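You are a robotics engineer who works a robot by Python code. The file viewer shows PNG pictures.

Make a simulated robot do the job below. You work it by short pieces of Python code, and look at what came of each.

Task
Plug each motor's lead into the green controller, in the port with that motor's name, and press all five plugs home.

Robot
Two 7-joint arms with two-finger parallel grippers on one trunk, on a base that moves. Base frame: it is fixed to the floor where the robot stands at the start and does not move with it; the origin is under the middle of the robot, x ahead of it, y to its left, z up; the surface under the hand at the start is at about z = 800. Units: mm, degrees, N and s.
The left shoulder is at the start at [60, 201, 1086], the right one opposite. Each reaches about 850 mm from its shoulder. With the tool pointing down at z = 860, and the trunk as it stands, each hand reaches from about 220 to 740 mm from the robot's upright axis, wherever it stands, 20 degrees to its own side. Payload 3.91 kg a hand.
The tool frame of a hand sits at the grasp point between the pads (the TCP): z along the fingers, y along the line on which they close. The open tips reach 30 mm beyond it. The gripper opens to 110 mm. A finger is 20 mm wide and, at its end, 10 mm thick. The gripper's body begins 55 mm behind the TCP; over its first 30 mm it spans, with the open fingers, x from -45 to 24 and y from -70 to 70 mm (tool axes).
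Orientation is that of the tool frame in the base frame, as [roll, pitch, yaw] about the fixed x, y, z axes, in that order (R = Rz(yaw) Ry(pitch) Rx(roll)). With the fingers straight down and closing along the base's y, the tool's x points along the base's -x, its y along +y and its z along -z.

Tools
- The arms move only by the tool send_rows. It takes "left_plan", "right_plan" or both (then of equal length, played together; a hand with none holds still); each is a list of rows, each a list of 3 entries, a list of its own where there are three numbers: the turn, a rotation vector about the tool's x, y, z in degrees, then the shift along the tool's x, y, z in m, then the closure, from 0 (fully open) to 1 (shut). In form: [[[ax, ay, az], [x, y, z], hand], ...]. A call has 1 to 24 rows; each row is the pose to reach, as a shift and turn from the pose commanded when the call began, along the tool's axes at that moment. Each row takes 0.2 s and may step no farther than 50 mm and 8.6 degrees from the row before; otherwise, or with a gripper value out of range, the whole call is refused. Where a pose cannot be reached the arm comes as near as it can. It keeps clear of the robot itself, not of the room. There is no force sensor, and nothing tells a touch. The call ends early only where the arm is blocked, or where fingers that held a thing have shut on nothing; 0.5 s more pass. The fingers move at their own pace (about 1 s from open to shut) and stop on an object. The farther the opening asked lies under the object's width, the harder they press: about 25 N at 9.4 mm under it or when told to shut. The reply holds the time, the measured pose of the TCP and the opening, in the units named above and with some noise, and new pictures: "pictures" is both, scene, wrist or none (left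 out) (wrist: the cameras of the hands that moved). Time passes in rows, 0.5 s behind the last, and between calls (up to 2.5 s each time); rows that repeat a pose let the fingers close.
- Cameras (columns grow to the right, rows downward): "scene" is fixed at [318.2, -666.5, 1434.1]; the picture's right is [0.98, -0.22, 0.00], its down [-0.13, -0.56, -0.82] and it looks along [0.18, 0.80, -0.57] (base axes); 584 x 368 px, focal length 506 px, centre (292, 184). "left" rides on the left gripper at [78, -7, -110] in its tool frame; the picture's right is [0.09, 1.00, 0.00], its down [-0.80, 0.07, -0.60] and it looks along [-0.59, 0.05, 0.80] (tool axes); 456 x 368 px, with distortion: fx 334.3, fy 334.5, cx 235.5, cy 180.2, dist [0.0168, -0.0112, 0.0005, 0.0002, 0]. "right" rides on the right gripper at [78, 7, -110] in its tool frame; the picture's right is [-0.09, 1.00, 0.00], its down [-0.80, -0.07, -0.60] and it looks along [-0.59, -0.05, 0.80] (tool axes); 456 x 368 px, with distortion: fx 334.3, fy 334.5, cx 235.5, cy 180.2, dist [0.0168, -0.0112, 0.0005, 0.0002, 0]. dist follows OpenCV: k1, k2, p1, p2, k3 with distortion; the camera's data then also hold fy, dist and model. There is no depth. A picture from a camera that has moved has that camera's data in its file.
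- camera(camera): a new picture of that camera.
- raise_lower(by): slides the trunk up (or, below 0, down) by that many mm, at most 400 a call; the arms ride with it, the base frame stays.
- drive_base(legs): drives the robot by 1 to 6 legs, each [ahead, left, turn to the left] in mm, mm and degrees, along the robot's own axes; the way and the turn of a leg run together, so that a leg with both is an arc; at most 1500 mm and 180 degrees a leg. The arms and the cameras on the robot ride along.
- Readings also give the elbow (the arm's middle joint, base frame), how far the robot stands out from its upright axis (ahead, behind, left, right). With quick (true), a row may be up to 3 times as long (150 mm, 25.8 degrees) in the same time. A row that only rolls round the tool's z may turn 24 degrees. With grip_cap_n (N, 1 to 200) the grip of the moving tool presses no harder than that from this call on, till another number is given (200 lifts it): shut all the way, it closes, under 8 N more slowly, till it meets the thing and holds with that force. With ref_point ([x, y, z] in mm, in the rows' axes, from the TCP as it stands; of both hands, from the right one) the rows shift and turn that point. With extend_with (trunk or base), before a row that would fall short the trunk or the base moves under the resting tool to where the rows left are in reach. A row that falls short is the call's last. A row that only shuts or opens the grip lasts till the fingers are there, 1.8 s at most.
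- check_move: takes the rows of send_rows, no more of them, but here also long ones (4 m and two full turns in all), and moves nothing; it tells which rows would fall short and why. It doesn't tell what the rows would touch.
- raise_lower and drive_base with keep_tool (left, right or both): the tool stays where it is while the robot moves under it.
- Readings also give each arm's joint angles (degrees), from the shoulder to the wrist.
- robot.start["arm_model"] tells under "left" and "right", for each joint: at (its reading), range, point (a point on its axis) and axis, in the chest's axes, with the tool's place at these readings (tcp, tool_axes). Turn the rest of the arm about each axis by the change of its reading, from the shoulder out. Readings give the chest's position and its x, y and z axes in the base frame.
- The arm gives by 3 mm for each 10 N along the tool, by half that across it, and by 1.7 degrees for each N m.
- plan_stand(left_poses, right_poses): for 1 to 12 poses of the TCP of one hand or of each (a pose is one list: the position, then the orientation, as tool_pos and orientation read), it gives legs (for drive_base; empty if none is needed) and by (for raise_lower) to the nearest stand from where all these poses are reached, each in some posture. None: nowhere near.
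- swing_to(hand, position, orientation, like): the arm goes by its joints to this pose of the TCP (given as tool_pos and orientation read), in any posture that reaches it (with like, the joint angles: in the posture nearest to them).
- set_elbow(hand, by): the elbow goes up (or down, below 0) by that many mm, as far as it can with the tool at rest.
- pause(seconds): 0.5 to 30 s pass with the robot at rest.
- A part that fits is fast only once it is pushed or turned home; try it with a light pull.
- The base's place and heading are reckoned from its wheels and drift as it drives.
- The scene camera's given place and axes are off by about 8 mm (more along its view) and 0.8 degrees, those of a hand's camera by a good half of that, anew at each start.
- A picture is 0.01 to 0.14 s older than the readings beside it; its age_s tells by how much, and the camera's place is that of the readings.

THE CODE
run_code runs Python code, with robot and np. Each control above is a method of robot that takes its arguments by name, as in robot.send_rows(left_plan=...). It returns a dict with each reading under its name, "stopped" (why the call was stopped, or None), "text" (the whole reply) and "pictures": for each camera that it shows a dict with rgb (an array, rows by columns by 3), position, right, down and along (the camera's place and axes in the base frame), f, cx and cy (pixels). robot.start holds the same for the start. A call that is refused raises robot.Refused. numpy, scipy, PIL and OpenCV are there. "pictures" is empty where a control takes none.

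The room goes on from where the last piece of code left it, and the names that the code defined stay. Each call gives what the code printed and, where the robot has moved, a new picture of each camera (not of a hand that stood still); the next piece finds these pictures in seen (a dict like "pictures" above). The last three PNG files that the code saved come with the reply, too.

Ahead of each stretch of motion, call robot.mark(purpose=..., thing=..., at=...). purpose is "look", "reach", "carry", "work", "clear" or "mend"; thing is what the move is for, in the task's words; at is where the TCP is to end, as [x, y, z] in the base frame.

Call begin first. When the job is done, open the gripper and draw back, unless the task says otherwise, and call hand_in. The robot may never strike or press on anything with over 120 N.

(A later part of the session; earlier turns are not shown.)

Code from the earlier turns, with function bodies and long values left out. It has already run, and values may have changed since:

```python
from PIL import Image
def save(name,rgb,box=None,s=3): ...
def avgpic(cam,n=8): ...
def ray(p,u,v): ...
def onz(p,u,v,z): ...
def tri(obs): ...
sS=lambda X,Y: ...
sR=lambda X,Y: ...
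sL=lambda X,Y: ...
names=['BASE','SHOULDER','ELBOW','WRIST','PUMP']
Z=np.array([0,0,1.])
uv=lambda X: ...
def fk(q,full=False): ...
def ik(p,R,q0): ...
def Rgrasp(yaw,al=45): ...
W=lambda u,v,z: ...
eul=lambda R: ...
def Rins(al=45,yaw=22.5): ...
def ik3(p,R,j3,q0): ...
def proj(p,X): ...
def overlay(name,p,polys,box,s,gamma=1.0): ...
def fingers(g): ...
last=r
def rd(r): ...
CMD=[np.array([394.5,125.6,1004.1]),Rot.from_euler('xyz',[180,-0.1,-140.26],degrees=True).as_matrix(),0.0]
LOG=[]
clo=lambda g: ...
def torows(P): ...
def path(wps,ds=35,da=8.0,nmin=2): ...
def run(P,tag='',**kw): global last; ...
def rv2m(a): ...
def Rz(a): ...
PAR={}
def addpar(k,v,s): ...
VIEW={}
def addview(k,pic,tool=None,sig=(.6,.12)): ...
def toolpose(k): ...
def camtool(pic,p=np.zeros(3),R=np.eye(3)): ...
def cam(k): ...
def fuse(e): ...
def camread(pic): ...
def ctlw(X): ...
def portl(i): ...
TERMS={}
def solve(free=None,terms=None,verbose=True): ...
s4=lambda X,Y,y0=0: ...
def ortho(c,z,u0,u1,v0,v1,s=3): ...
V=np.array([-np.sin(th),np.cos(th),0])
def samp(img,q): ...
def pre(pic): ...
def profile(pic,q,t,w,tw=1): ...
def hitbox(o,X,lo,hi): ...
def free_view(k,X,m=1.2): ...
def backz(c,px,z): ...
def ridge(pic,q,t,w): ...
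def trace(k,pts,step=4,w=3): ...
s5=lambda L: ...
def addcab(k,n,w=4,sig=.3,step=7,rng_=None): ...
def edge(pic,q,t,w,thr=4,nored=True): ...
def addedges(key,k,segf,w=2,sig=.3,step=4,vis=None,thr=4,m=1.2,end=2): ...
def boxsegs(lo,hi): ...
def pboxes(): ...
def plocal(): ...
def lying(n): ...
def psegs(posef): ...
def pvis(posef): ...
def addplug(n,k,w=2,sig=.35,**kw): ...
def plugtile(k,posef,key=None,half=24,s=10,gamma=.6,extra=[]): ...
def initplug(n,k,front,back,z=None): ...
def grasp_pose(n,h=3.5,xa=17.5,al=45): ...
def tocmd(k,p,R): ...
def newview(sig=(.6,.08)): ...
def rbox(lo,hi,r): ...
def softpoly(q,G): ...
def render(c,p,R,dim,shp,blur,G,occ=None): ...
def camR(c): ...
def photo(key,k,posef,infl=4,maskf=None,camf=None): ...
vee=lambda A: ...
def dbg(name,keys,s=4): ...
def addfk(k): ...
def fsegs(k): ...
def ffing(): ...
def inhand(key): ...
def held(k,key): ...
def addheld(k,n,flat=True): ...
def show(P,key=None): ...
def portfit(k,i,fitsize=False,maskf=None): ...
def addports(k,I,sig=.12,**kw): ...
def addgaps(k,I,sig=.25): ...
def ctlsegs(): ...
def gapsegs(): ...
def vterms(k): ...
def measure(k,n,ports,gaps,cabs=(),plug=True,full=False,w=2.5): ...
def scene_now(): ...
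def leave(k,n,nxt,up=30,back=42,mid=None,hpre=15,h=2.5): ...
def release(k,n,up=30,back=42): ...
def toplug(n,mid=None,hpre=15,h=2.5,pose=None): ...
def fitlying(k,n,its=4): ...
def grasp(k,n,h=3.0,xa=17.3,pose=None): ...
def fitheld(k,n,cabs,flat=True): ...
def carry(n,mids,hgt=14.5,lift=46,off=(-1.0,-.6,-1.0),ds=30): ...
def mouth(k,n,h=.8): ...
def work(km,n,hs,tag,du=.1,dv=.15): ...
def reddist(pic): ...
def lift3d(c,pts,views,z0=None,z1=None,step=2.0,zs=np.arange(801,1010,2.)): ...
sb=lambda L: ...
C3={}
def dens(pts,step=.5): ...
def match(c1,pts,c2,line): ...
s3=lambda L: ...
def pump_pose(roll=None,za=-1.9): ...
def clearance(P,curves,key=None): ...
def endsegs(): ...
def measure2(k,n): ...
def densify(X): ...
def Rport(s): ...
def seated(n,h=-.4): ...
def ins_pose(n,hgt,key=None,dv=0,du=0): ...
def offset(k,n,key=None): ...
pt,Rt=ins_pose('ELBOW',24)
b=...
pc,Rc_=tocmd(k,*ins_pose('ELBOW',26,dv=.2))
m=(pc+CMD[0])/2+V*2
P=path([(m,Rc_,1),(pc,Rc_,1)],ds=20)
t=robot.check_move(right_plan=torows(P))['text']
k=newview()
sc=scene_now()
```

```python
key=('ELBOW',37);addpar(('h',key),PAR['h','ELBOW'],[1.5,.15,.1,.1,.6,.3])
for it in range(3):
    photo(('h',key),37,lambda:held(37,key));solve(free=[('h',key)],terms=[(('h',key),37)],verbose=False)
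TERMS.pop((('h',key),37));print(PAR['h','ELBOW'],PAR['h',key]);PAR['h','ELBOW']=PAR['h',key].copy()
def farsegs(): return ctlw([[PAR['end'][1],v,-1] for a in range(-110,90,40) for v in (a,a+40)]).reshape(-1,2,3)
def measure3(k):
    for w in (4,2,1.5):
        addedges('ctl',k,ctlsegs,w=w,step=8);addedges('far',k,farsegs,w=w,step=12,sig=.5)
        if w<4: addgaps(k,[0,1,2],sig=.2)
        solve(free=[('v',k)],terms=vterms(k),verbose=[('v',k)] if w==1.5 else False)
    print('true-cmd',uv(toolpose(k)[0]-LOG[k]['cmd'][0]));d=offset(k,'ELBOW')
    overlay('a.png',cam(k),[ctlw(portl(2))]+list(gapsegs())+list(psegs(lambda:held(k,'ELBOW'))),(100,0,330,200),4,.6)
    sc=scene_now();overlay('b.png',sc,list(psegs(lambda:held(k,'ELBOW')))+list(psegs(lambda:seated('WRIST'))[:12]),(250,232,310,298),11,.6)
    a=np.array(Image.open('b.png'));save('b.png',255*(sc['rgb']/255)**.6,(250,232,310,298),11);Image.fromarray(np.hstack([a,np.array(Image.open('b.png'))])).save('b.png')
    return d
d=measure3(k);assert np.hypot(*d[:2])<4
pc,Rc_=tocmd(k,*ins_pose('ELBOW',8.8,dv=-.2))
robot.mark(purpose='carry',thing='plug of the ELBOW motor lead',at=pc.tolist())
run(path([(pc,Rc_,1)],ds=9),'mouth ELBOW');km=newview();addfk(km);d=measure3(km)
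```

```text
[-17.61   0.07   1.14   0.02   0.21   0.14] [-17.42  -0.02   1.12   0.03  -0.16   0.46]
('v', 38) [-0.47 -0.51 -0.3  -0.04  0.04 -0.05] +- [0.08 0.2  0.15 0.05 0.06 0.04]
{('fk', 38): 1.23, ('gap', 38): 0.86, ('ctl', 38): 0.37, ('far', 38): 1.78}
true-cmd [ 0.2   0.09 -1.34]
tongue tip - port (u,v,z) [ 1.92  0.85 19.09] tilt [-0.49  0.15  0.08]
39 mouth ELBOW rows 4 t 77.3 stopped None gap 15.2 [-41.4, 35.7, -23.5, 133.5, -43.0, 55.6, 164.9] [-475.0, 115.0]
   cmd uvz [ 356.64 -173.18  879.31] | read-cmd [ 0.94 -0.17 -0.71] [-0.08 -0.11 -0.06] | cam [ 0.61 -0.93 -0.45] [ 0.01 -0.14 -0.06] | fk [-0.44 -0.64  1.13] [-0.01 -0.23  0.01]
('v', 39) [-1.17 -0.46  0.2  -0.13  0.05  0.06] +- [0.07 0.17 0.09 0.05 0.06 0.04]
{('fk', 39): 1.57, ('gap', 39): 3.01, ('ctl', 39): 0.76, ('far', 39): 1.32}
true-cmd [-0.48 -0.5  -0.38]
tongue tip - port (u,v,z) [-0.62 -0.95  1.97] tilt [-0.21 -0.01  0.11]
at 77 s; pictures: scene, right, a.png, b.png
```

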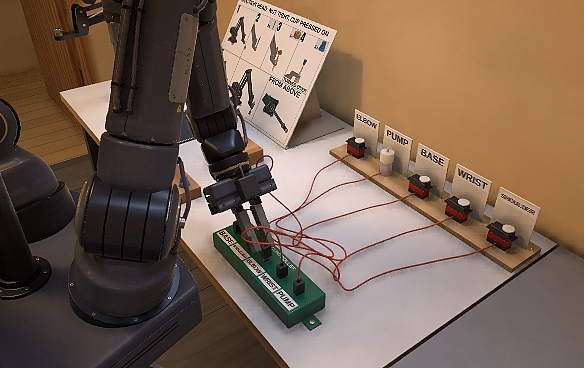

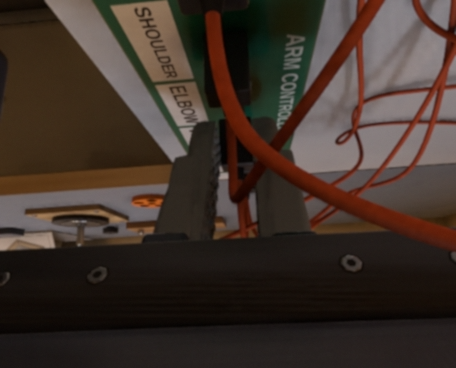

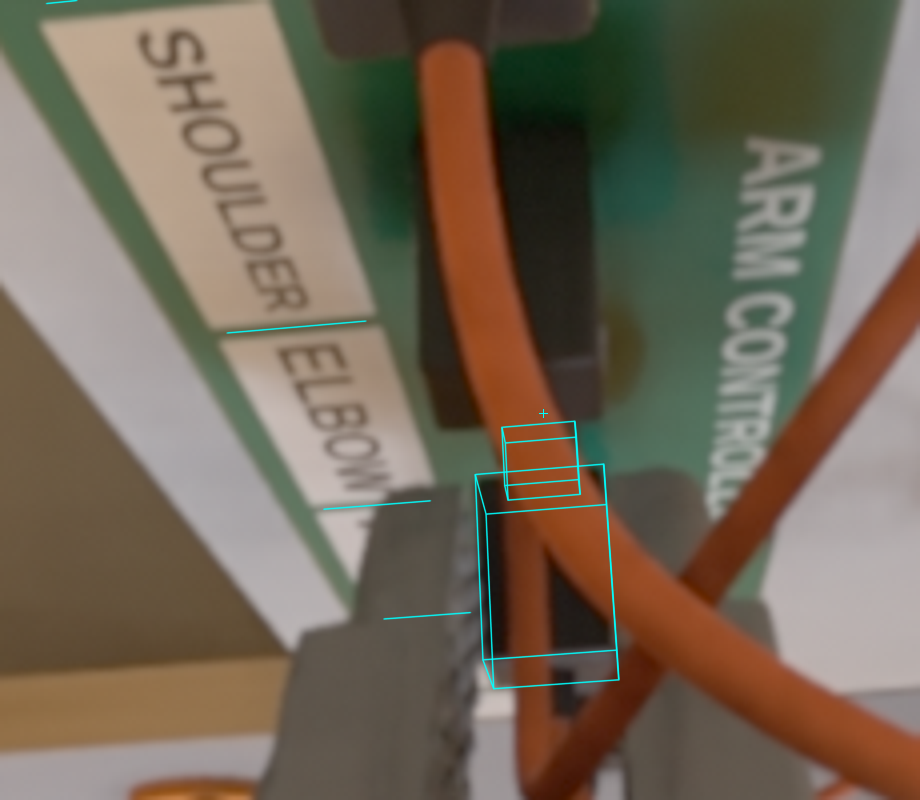

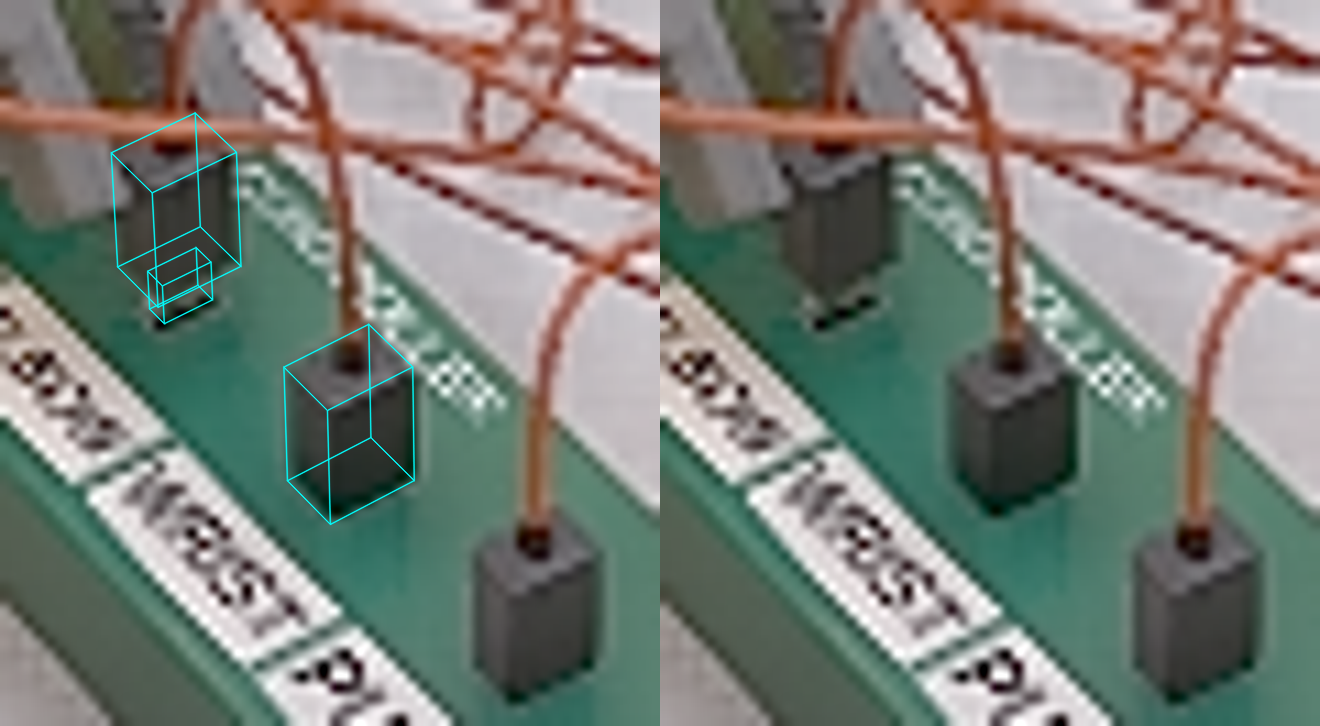

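```python
def labends():
    a,b,_=PAR['lab'];h=PAR['end'][0];z=PAR['labz'][0];v=portl(1)[1]
    return ctlw([[a+1,v+h,z],[b-1,v+h,z]]).reshape(-1,2,3)
def refit(k):
    for w in (4,2,1.5):
        addedges('ctl',k,ctlsegs,w=w,step=8);addedges('far',k,lambda:farsegs()[3:],w=w,step=12,sig=.7);addedges('lend',k,labends,w=w,step=8,sig=.4)
        if w<4: addgaps(k,[1],sig=.2)
        solve(free=[('v',k)],terms=vterms(k),verbose=[('v',k)] if w==1.5 else False)
    print('true-cmd',uv(toolpose(k)[0]-LOG[k]['cmd'][0]));return offset(k,'ELBOW')
d=refit(km);print(TERMS['far',km](),TERMS['gap',km]())
def scenefit(poses):
    """shift of each plug in the scene picture (mm, right and down) against the given pose"""
    VIEW['Sn']=dict(pic=scene_now(),tool=None);addpar(('v','Sn'),np.zeros(6),1);c=cam('Sn');b0=PAR['blur'].copy();PAR['blur'][:]=.45
    for n,(p,R) in poses.items():
        addpar('sh',[0,0],3);r=(p-c['position'])/np.linalg.norm(p-c['position']);e1=np.cross(r,Z);e1/=np.linalg.norm(e1);e2=np.cross(r,e1)
        for it in range(4):
            photo('sn','Sn',lambda:(p+e1*PAR['sh'][0]+e2*PAR['sh'][1],R),infl=2);solve(free=['sh'],terms=[('sn','Sn')],verbose=False)
        print(n,PAR['sh'],'axes',uv(e1),uv(e2))
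    PAR['blur']=b0;TERMS.pop(('sn','Sn'))
scenefit({'ELBOW':held(km,'ELBOW'),'WRIST':seated('WRIST'),'PUMP':seated('PUMP')})
```

```text
('v', 39) [-1.18 -0.4   0.24 -0.    0.09  0.03] +- [0.07 0.19 0.12 0.06 0.06 0.04]
{('fk', 39): 1.38, ('gap', 39): 0.1, ('ctl', 39): 0.69, ('far', 39): 1.2}
true-cmd [-0.46 -0.45 -0.34]
tongue tip - port (u,v,z) [-0.61 -0.8   1.95] tilt [-0.08 -0.03  0.09]
[0.75 1.07 1.13 1.15 1.36 1.29 1.5 ] [ 0.1   0.15 -0.05  0.02]
ELBOW [ 0.63 -0.31] axes [ 0.85 -0.53  0.  ] [-0.36 -0.57 -0.74]
WRIST [0.87 0.12] axes [ 0.83 -0.56  0.  ] [-0.4  -0.58 -0.71]
PUMP [ 0.4  -0.02] axes [ 0.8 -0.6  0. ] [-0.44 -0.58 -0.69]
at 77 s; pictures: none, as the robot has not moved
```

```python
k=work(km,'ELBOW',(8.5,7,5.2,3.2),'enter',du=-.1,dv=-.25);addfk(k);measure3(k);d=refit(k)
scenefit({'ELBOW':held(k,'ELBOW')})
```

```text
40 enter ELBOW rows 4 t 78.4 stopped None gap 15.2 [-41.2, 37.6, -23.4, 133.4, -43.3, 54.5, 165.9] [-475.0, 115.0]
   cmd uvz [ 357.2  -172.69  872.71] | read-cmd [-0.08  0.31  0.89] [-0.66 -0.21  0.09] | cam [-2.36 -1.15  1.01] [-0.54 -0.22  0.09] | fk [-1.47 -0.59  1.06] [-0.57 -0.23  0.15]
('v', 40) [-0.1   0.64  0.51 -0.18  0.11  0.03] +- [0.05 0.1  0.07 0.05 0.06 0.04]
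{('fk', 40): 1.25, ('gap', 40): 1.09, ('ctl', 40): 0.9, ('far', 40): 1.0}
true-cmd [-1.05  0.2   1.46]
tongue tip - port (u,v,z) [-0.62 -0.14 -2.56] tilt [-0.72 -0.    0.15]
('v', 40) [-0.08  0.65  0.6  -0.09  0.11  0.02] +- [0.05 0.13 0.09 0.05 0.06 0.04]
{('fk', 40): 1.08, ('gap', 40): 0.99, ('ctl', 40): 0.8, ('far', 40): 1.11, ('lend', 40): 0.77}
true-cmd [-1.03  0.21  1.55]
tongue tip - port (u,v,z) [-0.58 -0.07 -2.51] tilt [-0.64 -0.03  0.14]
ELBOW [ 0.56 -0.51] axes [ 0.85 -0.53  0.  ] [-0.36 -0.58 -0.73]
at 78 s; pictures: scene, right, a.png, b.png
```

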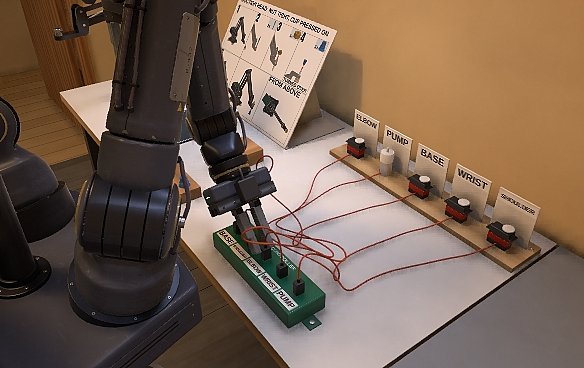

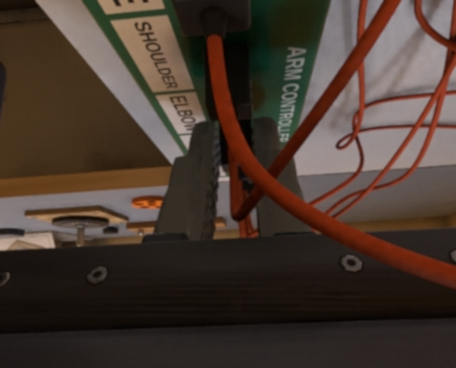

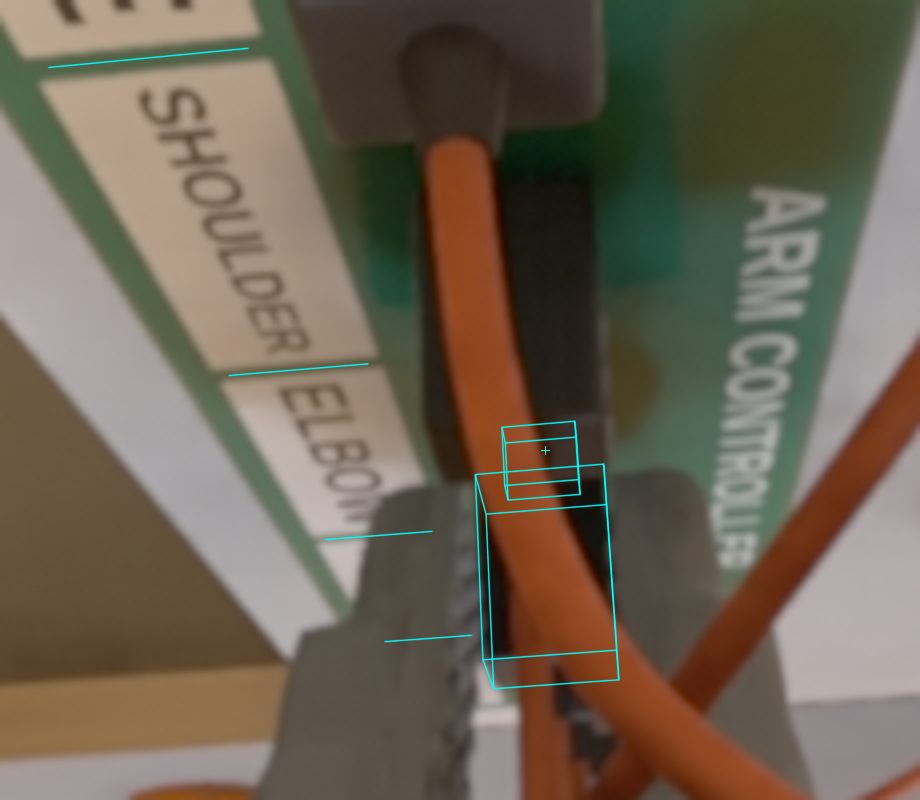

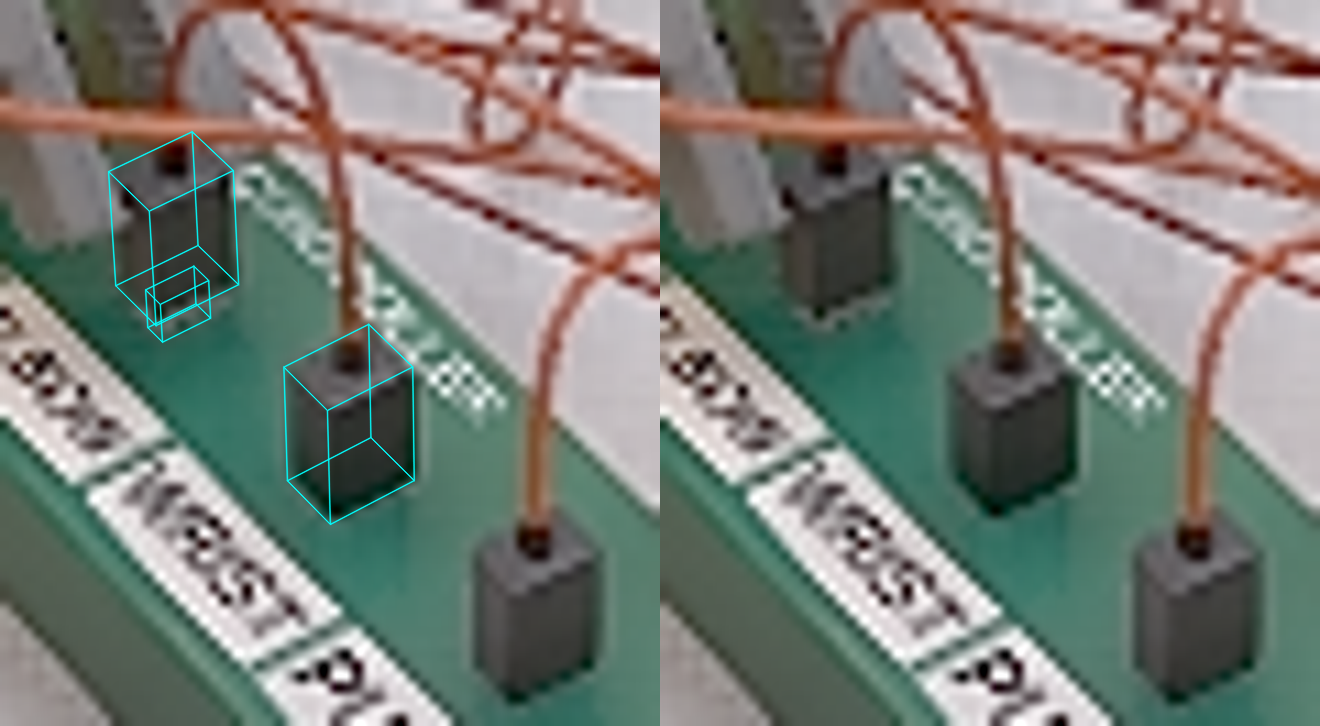

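```python
k=work(km,'ELBOW',(1,-1.2,-3.3,-5.2),'home',du=0,dv=-.25);addfk(k);measure3(k);d=refit(k)
scenefit({'ELBOW held':held(k,'ELBOW'),'ELBOW':seated('ELBOW'),'WRIST':seated('WRIST')})
```

```text
41 home ELBOW rows 4 t 79.5 stopped None gap 15.2 [-46.4, 41.0, -30.1, 132.9, -39.3, 50.8, 161.9] [-475.0, 115.0]
   cmd uvz [ 357.3  -172.69  864.31] | read-cmd [-0.34 -0.06  4.89] [-1.06  0.03  0.  ] | cam [-0.56 -0.3   3.44] [-0.93  0.04  0.02] | fk [-0.1  -0.47  4.  ] [-0.9  -0.   -0.02]
('v', 41) [-0.3   0.55 -0.24 -0.14  0.14 -0.03] +- [0.04 0.09 0.06 0.04 0.05 0.04]
{('fk', 41): 1.66, ('gap', 41): 0.8, ('ctl', 41): 0.95, ('far', 41): 1.07}
true-cmd [-0.5   0.45  3.92]
tongue tip - port (u,v,z) [-0.23 -0.15 -8.35] tilt [-1.07  0.26  0.01]
('v', 41) [-0.28  0.62 -0.15 -0.06  0.14 -0.03] +- [0.05 0.13 0.08 0.05 0.06 0.04]
{('fk', 41): 1.48, ('gap', 41): 0.6, ('ctl', 41): 0.81, ('far', 41): 1.27, ('lend', 41): 0.59}
true-cmd [-0.46  0.5   4.01]
tongue tip - port (u,v,z) [-0.16 -0.04 -8.29] tilt [-0.99  0.23  0.01]
ELBOW held [ 0.67 -0.1 ] axes [ 0.85 -0.53  0.  ] [-0.36 -0.58 -0.73]
ELBOW [ 0.45 -0.29] axes [ 0.85 -0.53  0.  ] [-0.36 -0.58 -0.73]
WRIST [0.88 0.14] axes [ 0.83 -0.56  0.  ] [-0.4  -0.58 -0.71]
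at 79 s; pictures: scene, right, a.png, b.png
```

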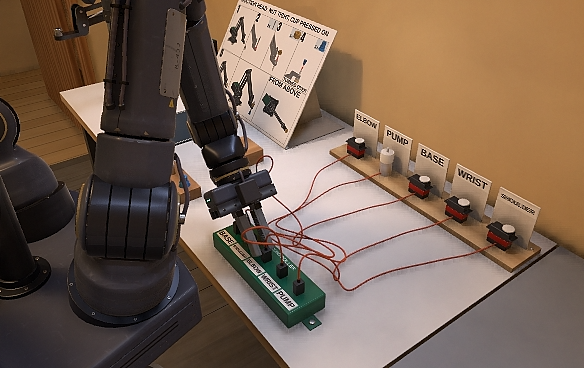

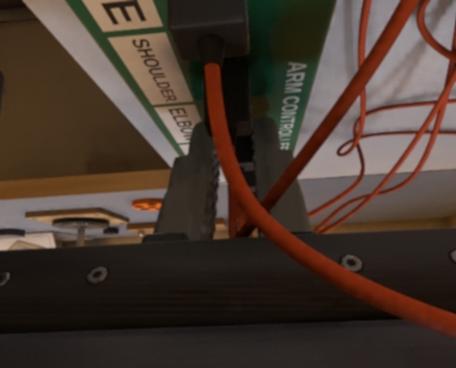

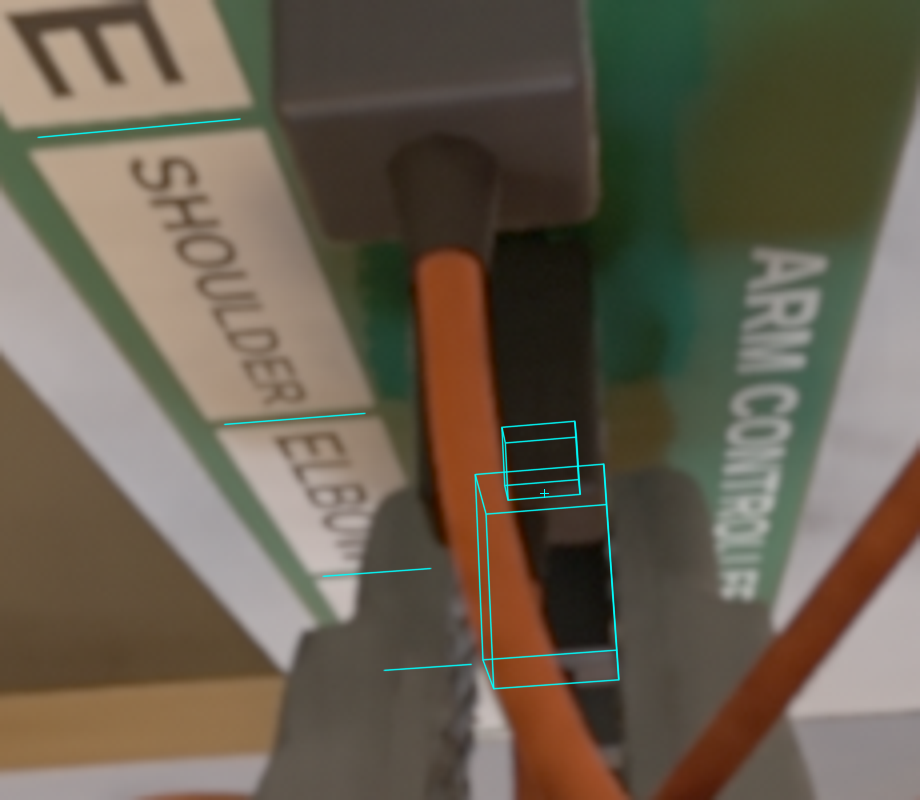

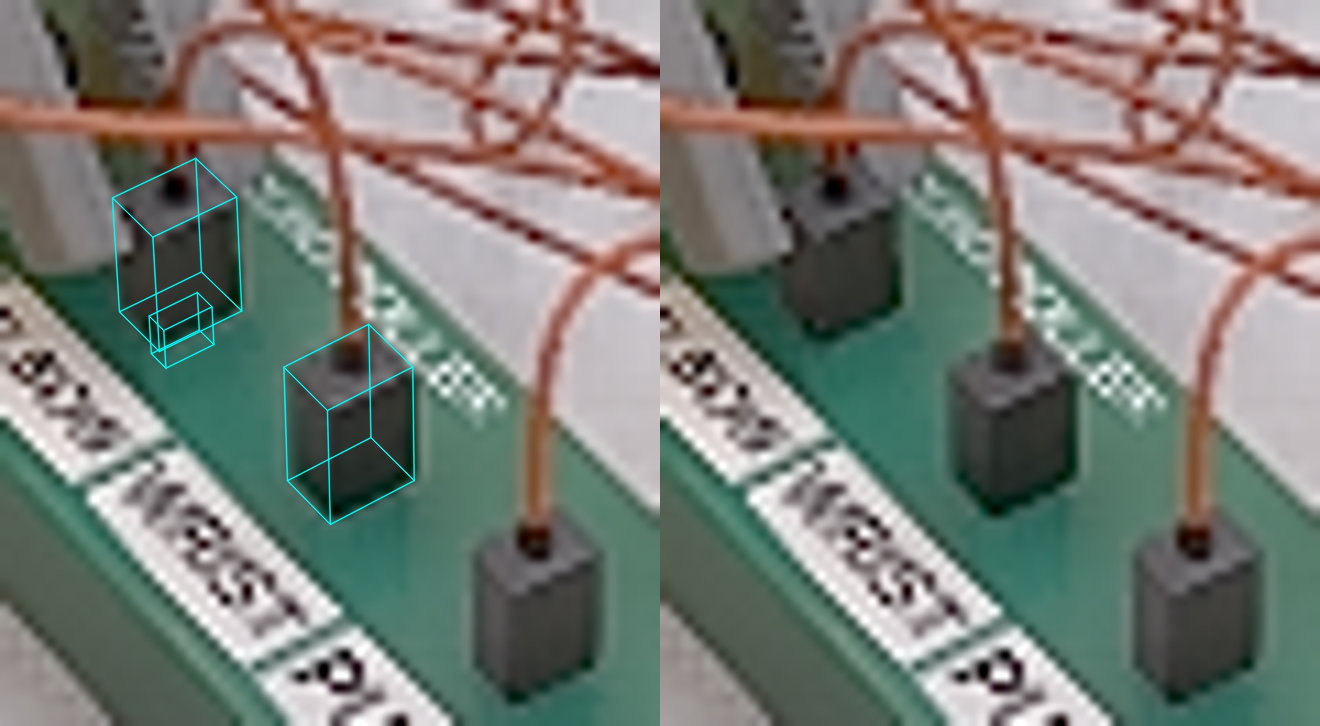

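```python
k=work(km,'ELBOW',(-1.5,.7),'pull',du=0,dv=-.1);addfk(k);d=refit(k)
if d[2]<-7.9:
    p,R=tocmd(km,*ins_pose('ELBOW',-1.0));c=clo(32);old=list(CMD);CMD[:]=[p,R,c];a=p+Z*175+V*40
    P=[(p,R,1),(p,R,c)]+path([(p+Z*30+V*14,R,c),(p+Z*115+V*30,R,c),(a,R,0.0)],ds=30);CMD[:]=old
    t=robot.check_move(right_plan=torows(P))['text'];print(len(P),t);assert 'every row' in t
    robot.mark(purpose='clear',thing='plug of the ELBOW motor lead',at=a.tolist());run(P,'clear ELBOW')
    scenefit({n:seated(n) for n in names})
    sc=scene_now();save('a.png',255*(sc['rgb']/255)**.75,(130,90,560,350),3.5);save('b.png',255*(sc['rgb']/255)**.6,(205,200,335,330),8)
```

```text
42 pull ELBOW rows 2 t 80.1 stopped None gap 15.2 [-49.7, 41.1, -34.1, 133.4, -36.7, 48.8, 158.7] [-475.0, 115.0]
   cmd uvz [ 357.3  -172.54  870.21] | read-cmd [-0.1  -0.42 -1.11] [ 0.04  0.1  -0.06] | cam [ 0.11 -0.99 -1.92] [0.15 0.01 0.02] | fk [-0.83 -0.76 -0.09] [ 0.1  -0.04  0.06]
('v', 42) [-0.61  0.26  0.19 -0.12  0.09 -0.01] +- [0.05 0.13 0.09 0.05 0.06 0.04]
{('fk', 42): 1.3, ('gap', 42): 0.8, ('ctl', 42): 0.77, ('far', 42): 1.52, ('lend', 42): 0.65}
true-cmd [-0.44 -0.22 -1.33]
tongue tip - port (u,v,z) [-0.15  0.15 -8.18] tilt [0.03 0.22 0.  ]
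10 every row is in reach
43 clear ELBOW rows 10 t 83.0 stopped None gap 110.2 [-64.7, 16.2, -33.1, 118.0, -31.0, 91.0, 149.5] [-475.0, 115.0]
   cmd uvz [ 357.31 -132.44 1043.51] | read-cmd [ 0.8  -0.4  -0.61] [ 0.14  0.18 -0.02] | cam [ 1.17  1.61 -0.28] [0.14 0.18 0.12] | fk [0.22 0.99 0.15] [0.25 0.03 0.08]
BASE [ 0.12 -0.42] axes [ 0.88 -0.47  0.  ] [-0.3  -0.56 -0.77]
SHOULDER [ 0.05 -0.59] axes [ 0.87 -0.5   0.  ] [-0.33 -0.57 -0.75]
ELBOW [ 0.4  -0.19] axes [ 0.85 -0.53  0.  ] [-0.36 -0.58 -0.73]
WRIST [0.84 0.12] axes [ 0.83 -0.56  0.  ] [-0.4  -0.58 -0.71]
PUMP [ 0.4  -0.01] axes [ 0.8 -0.6  0. ] [-0.44 -0.58 -0.69]
at 83 s; pictures: scene, right, a.png, b.png
```

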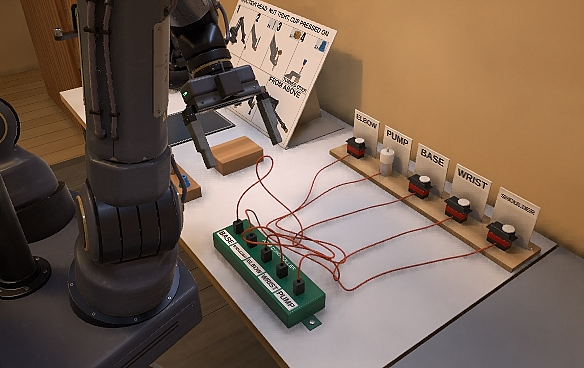

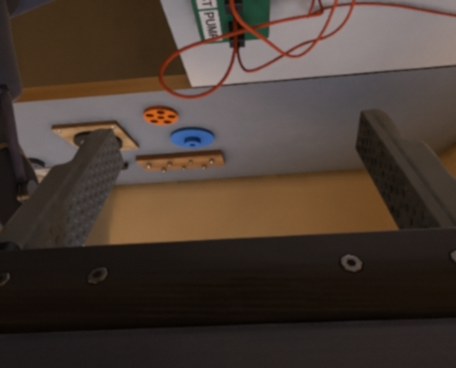

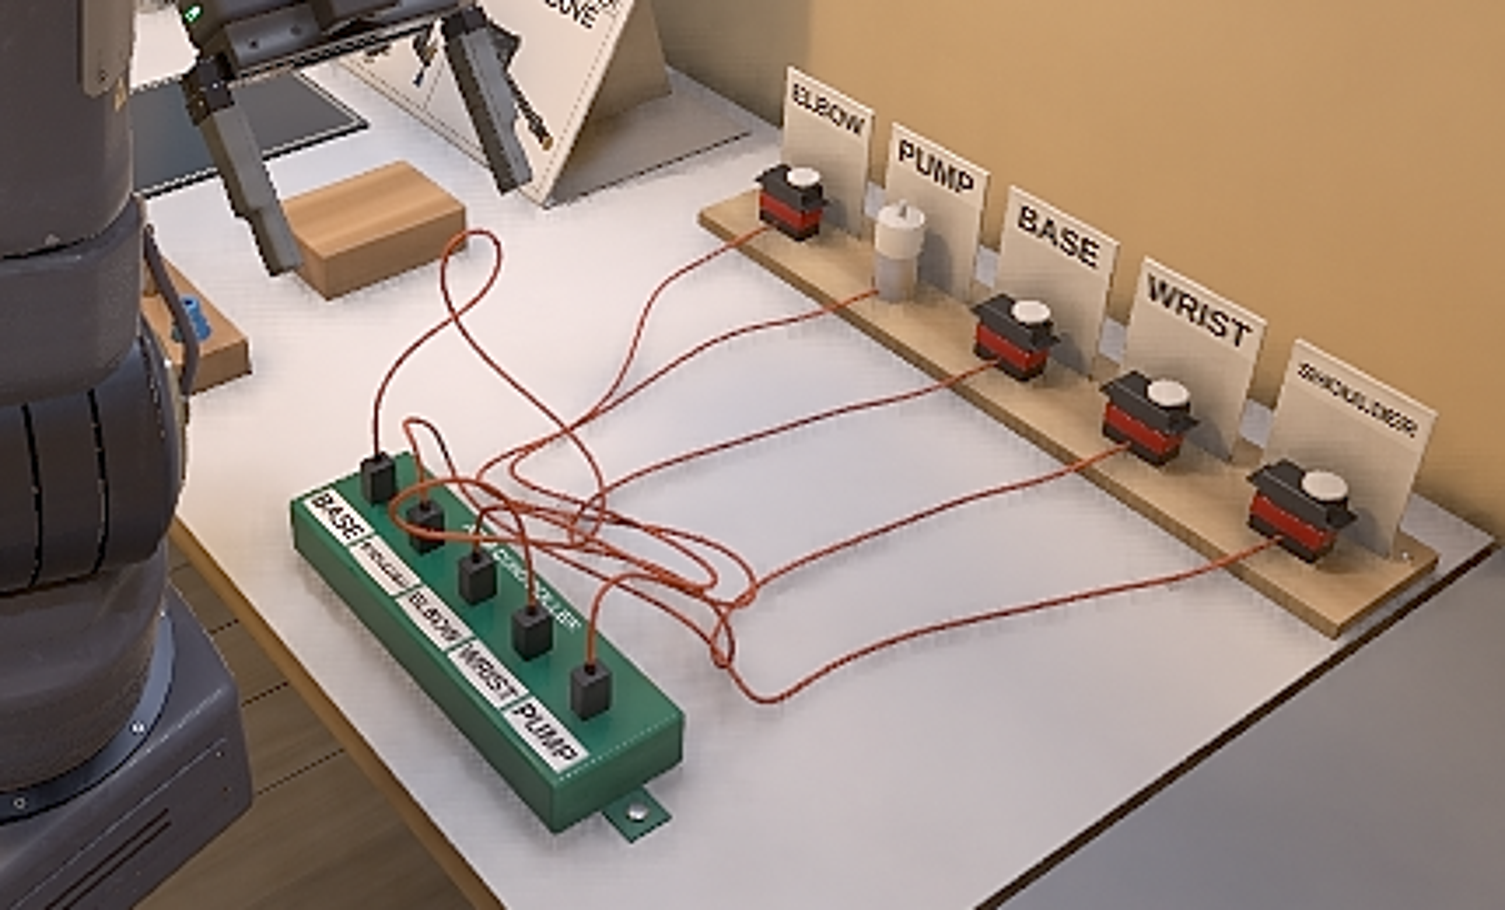

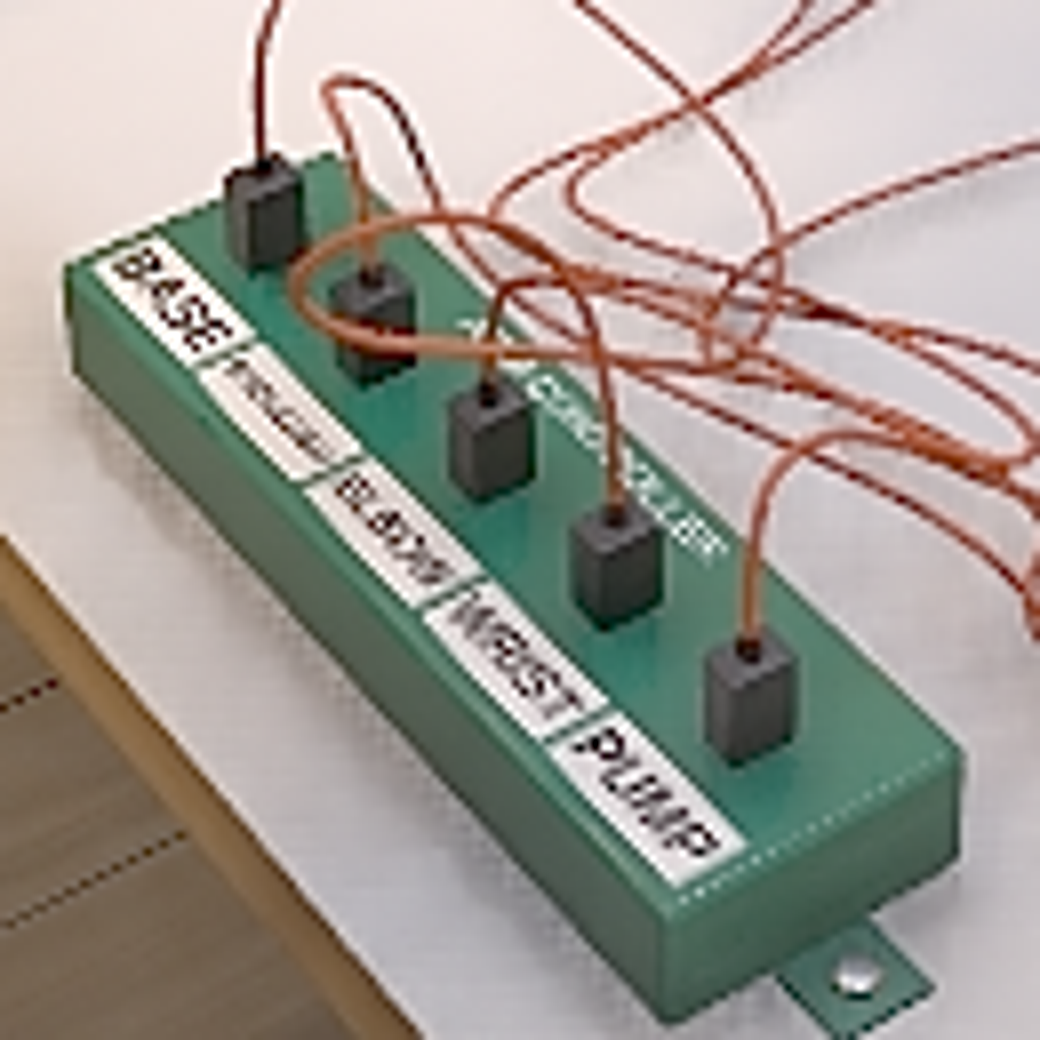

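```python
overlay('a.png',cam(42),[s for n in ('BASE','SHOULDER') for s in psegs(lambda:seated(n))[:12]],(130,0,300,160),6,.55)
```

```text
at 83 s; pictures: a.png
```

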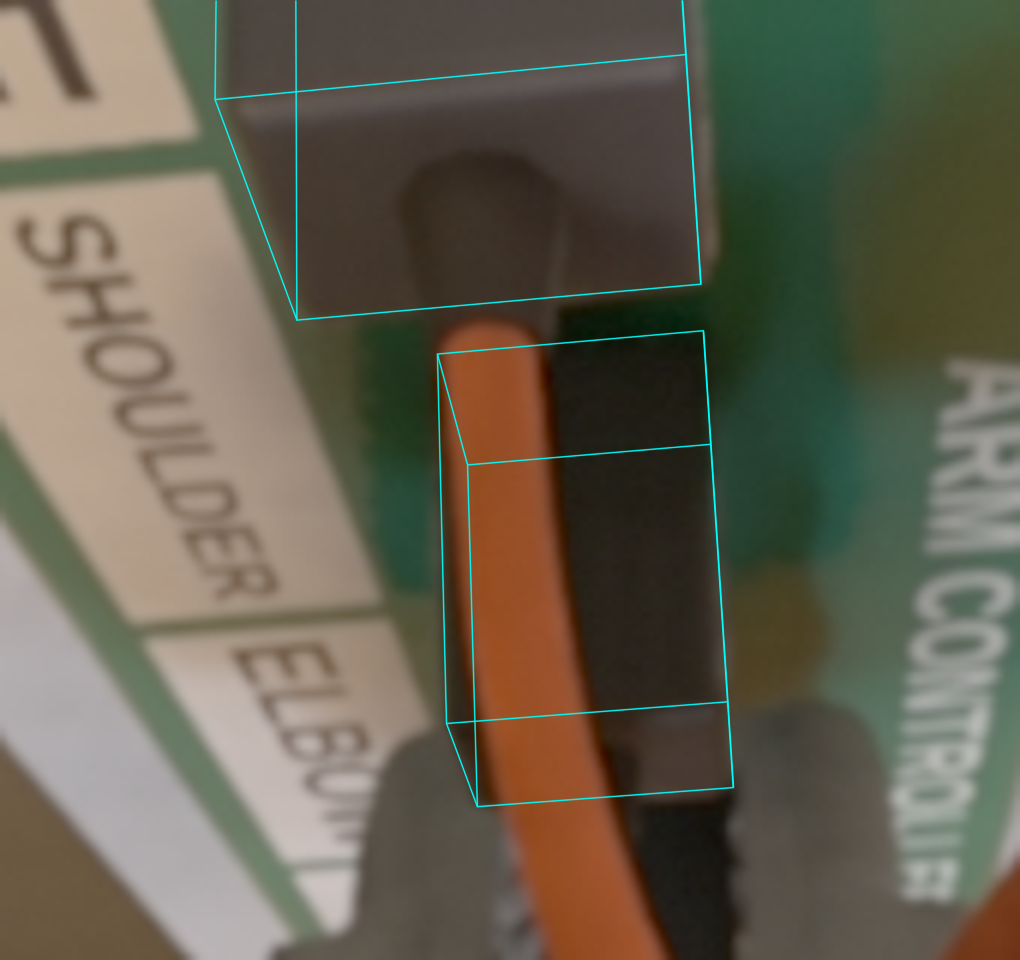

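Request:
hand_in()

```text
Handed in.
```

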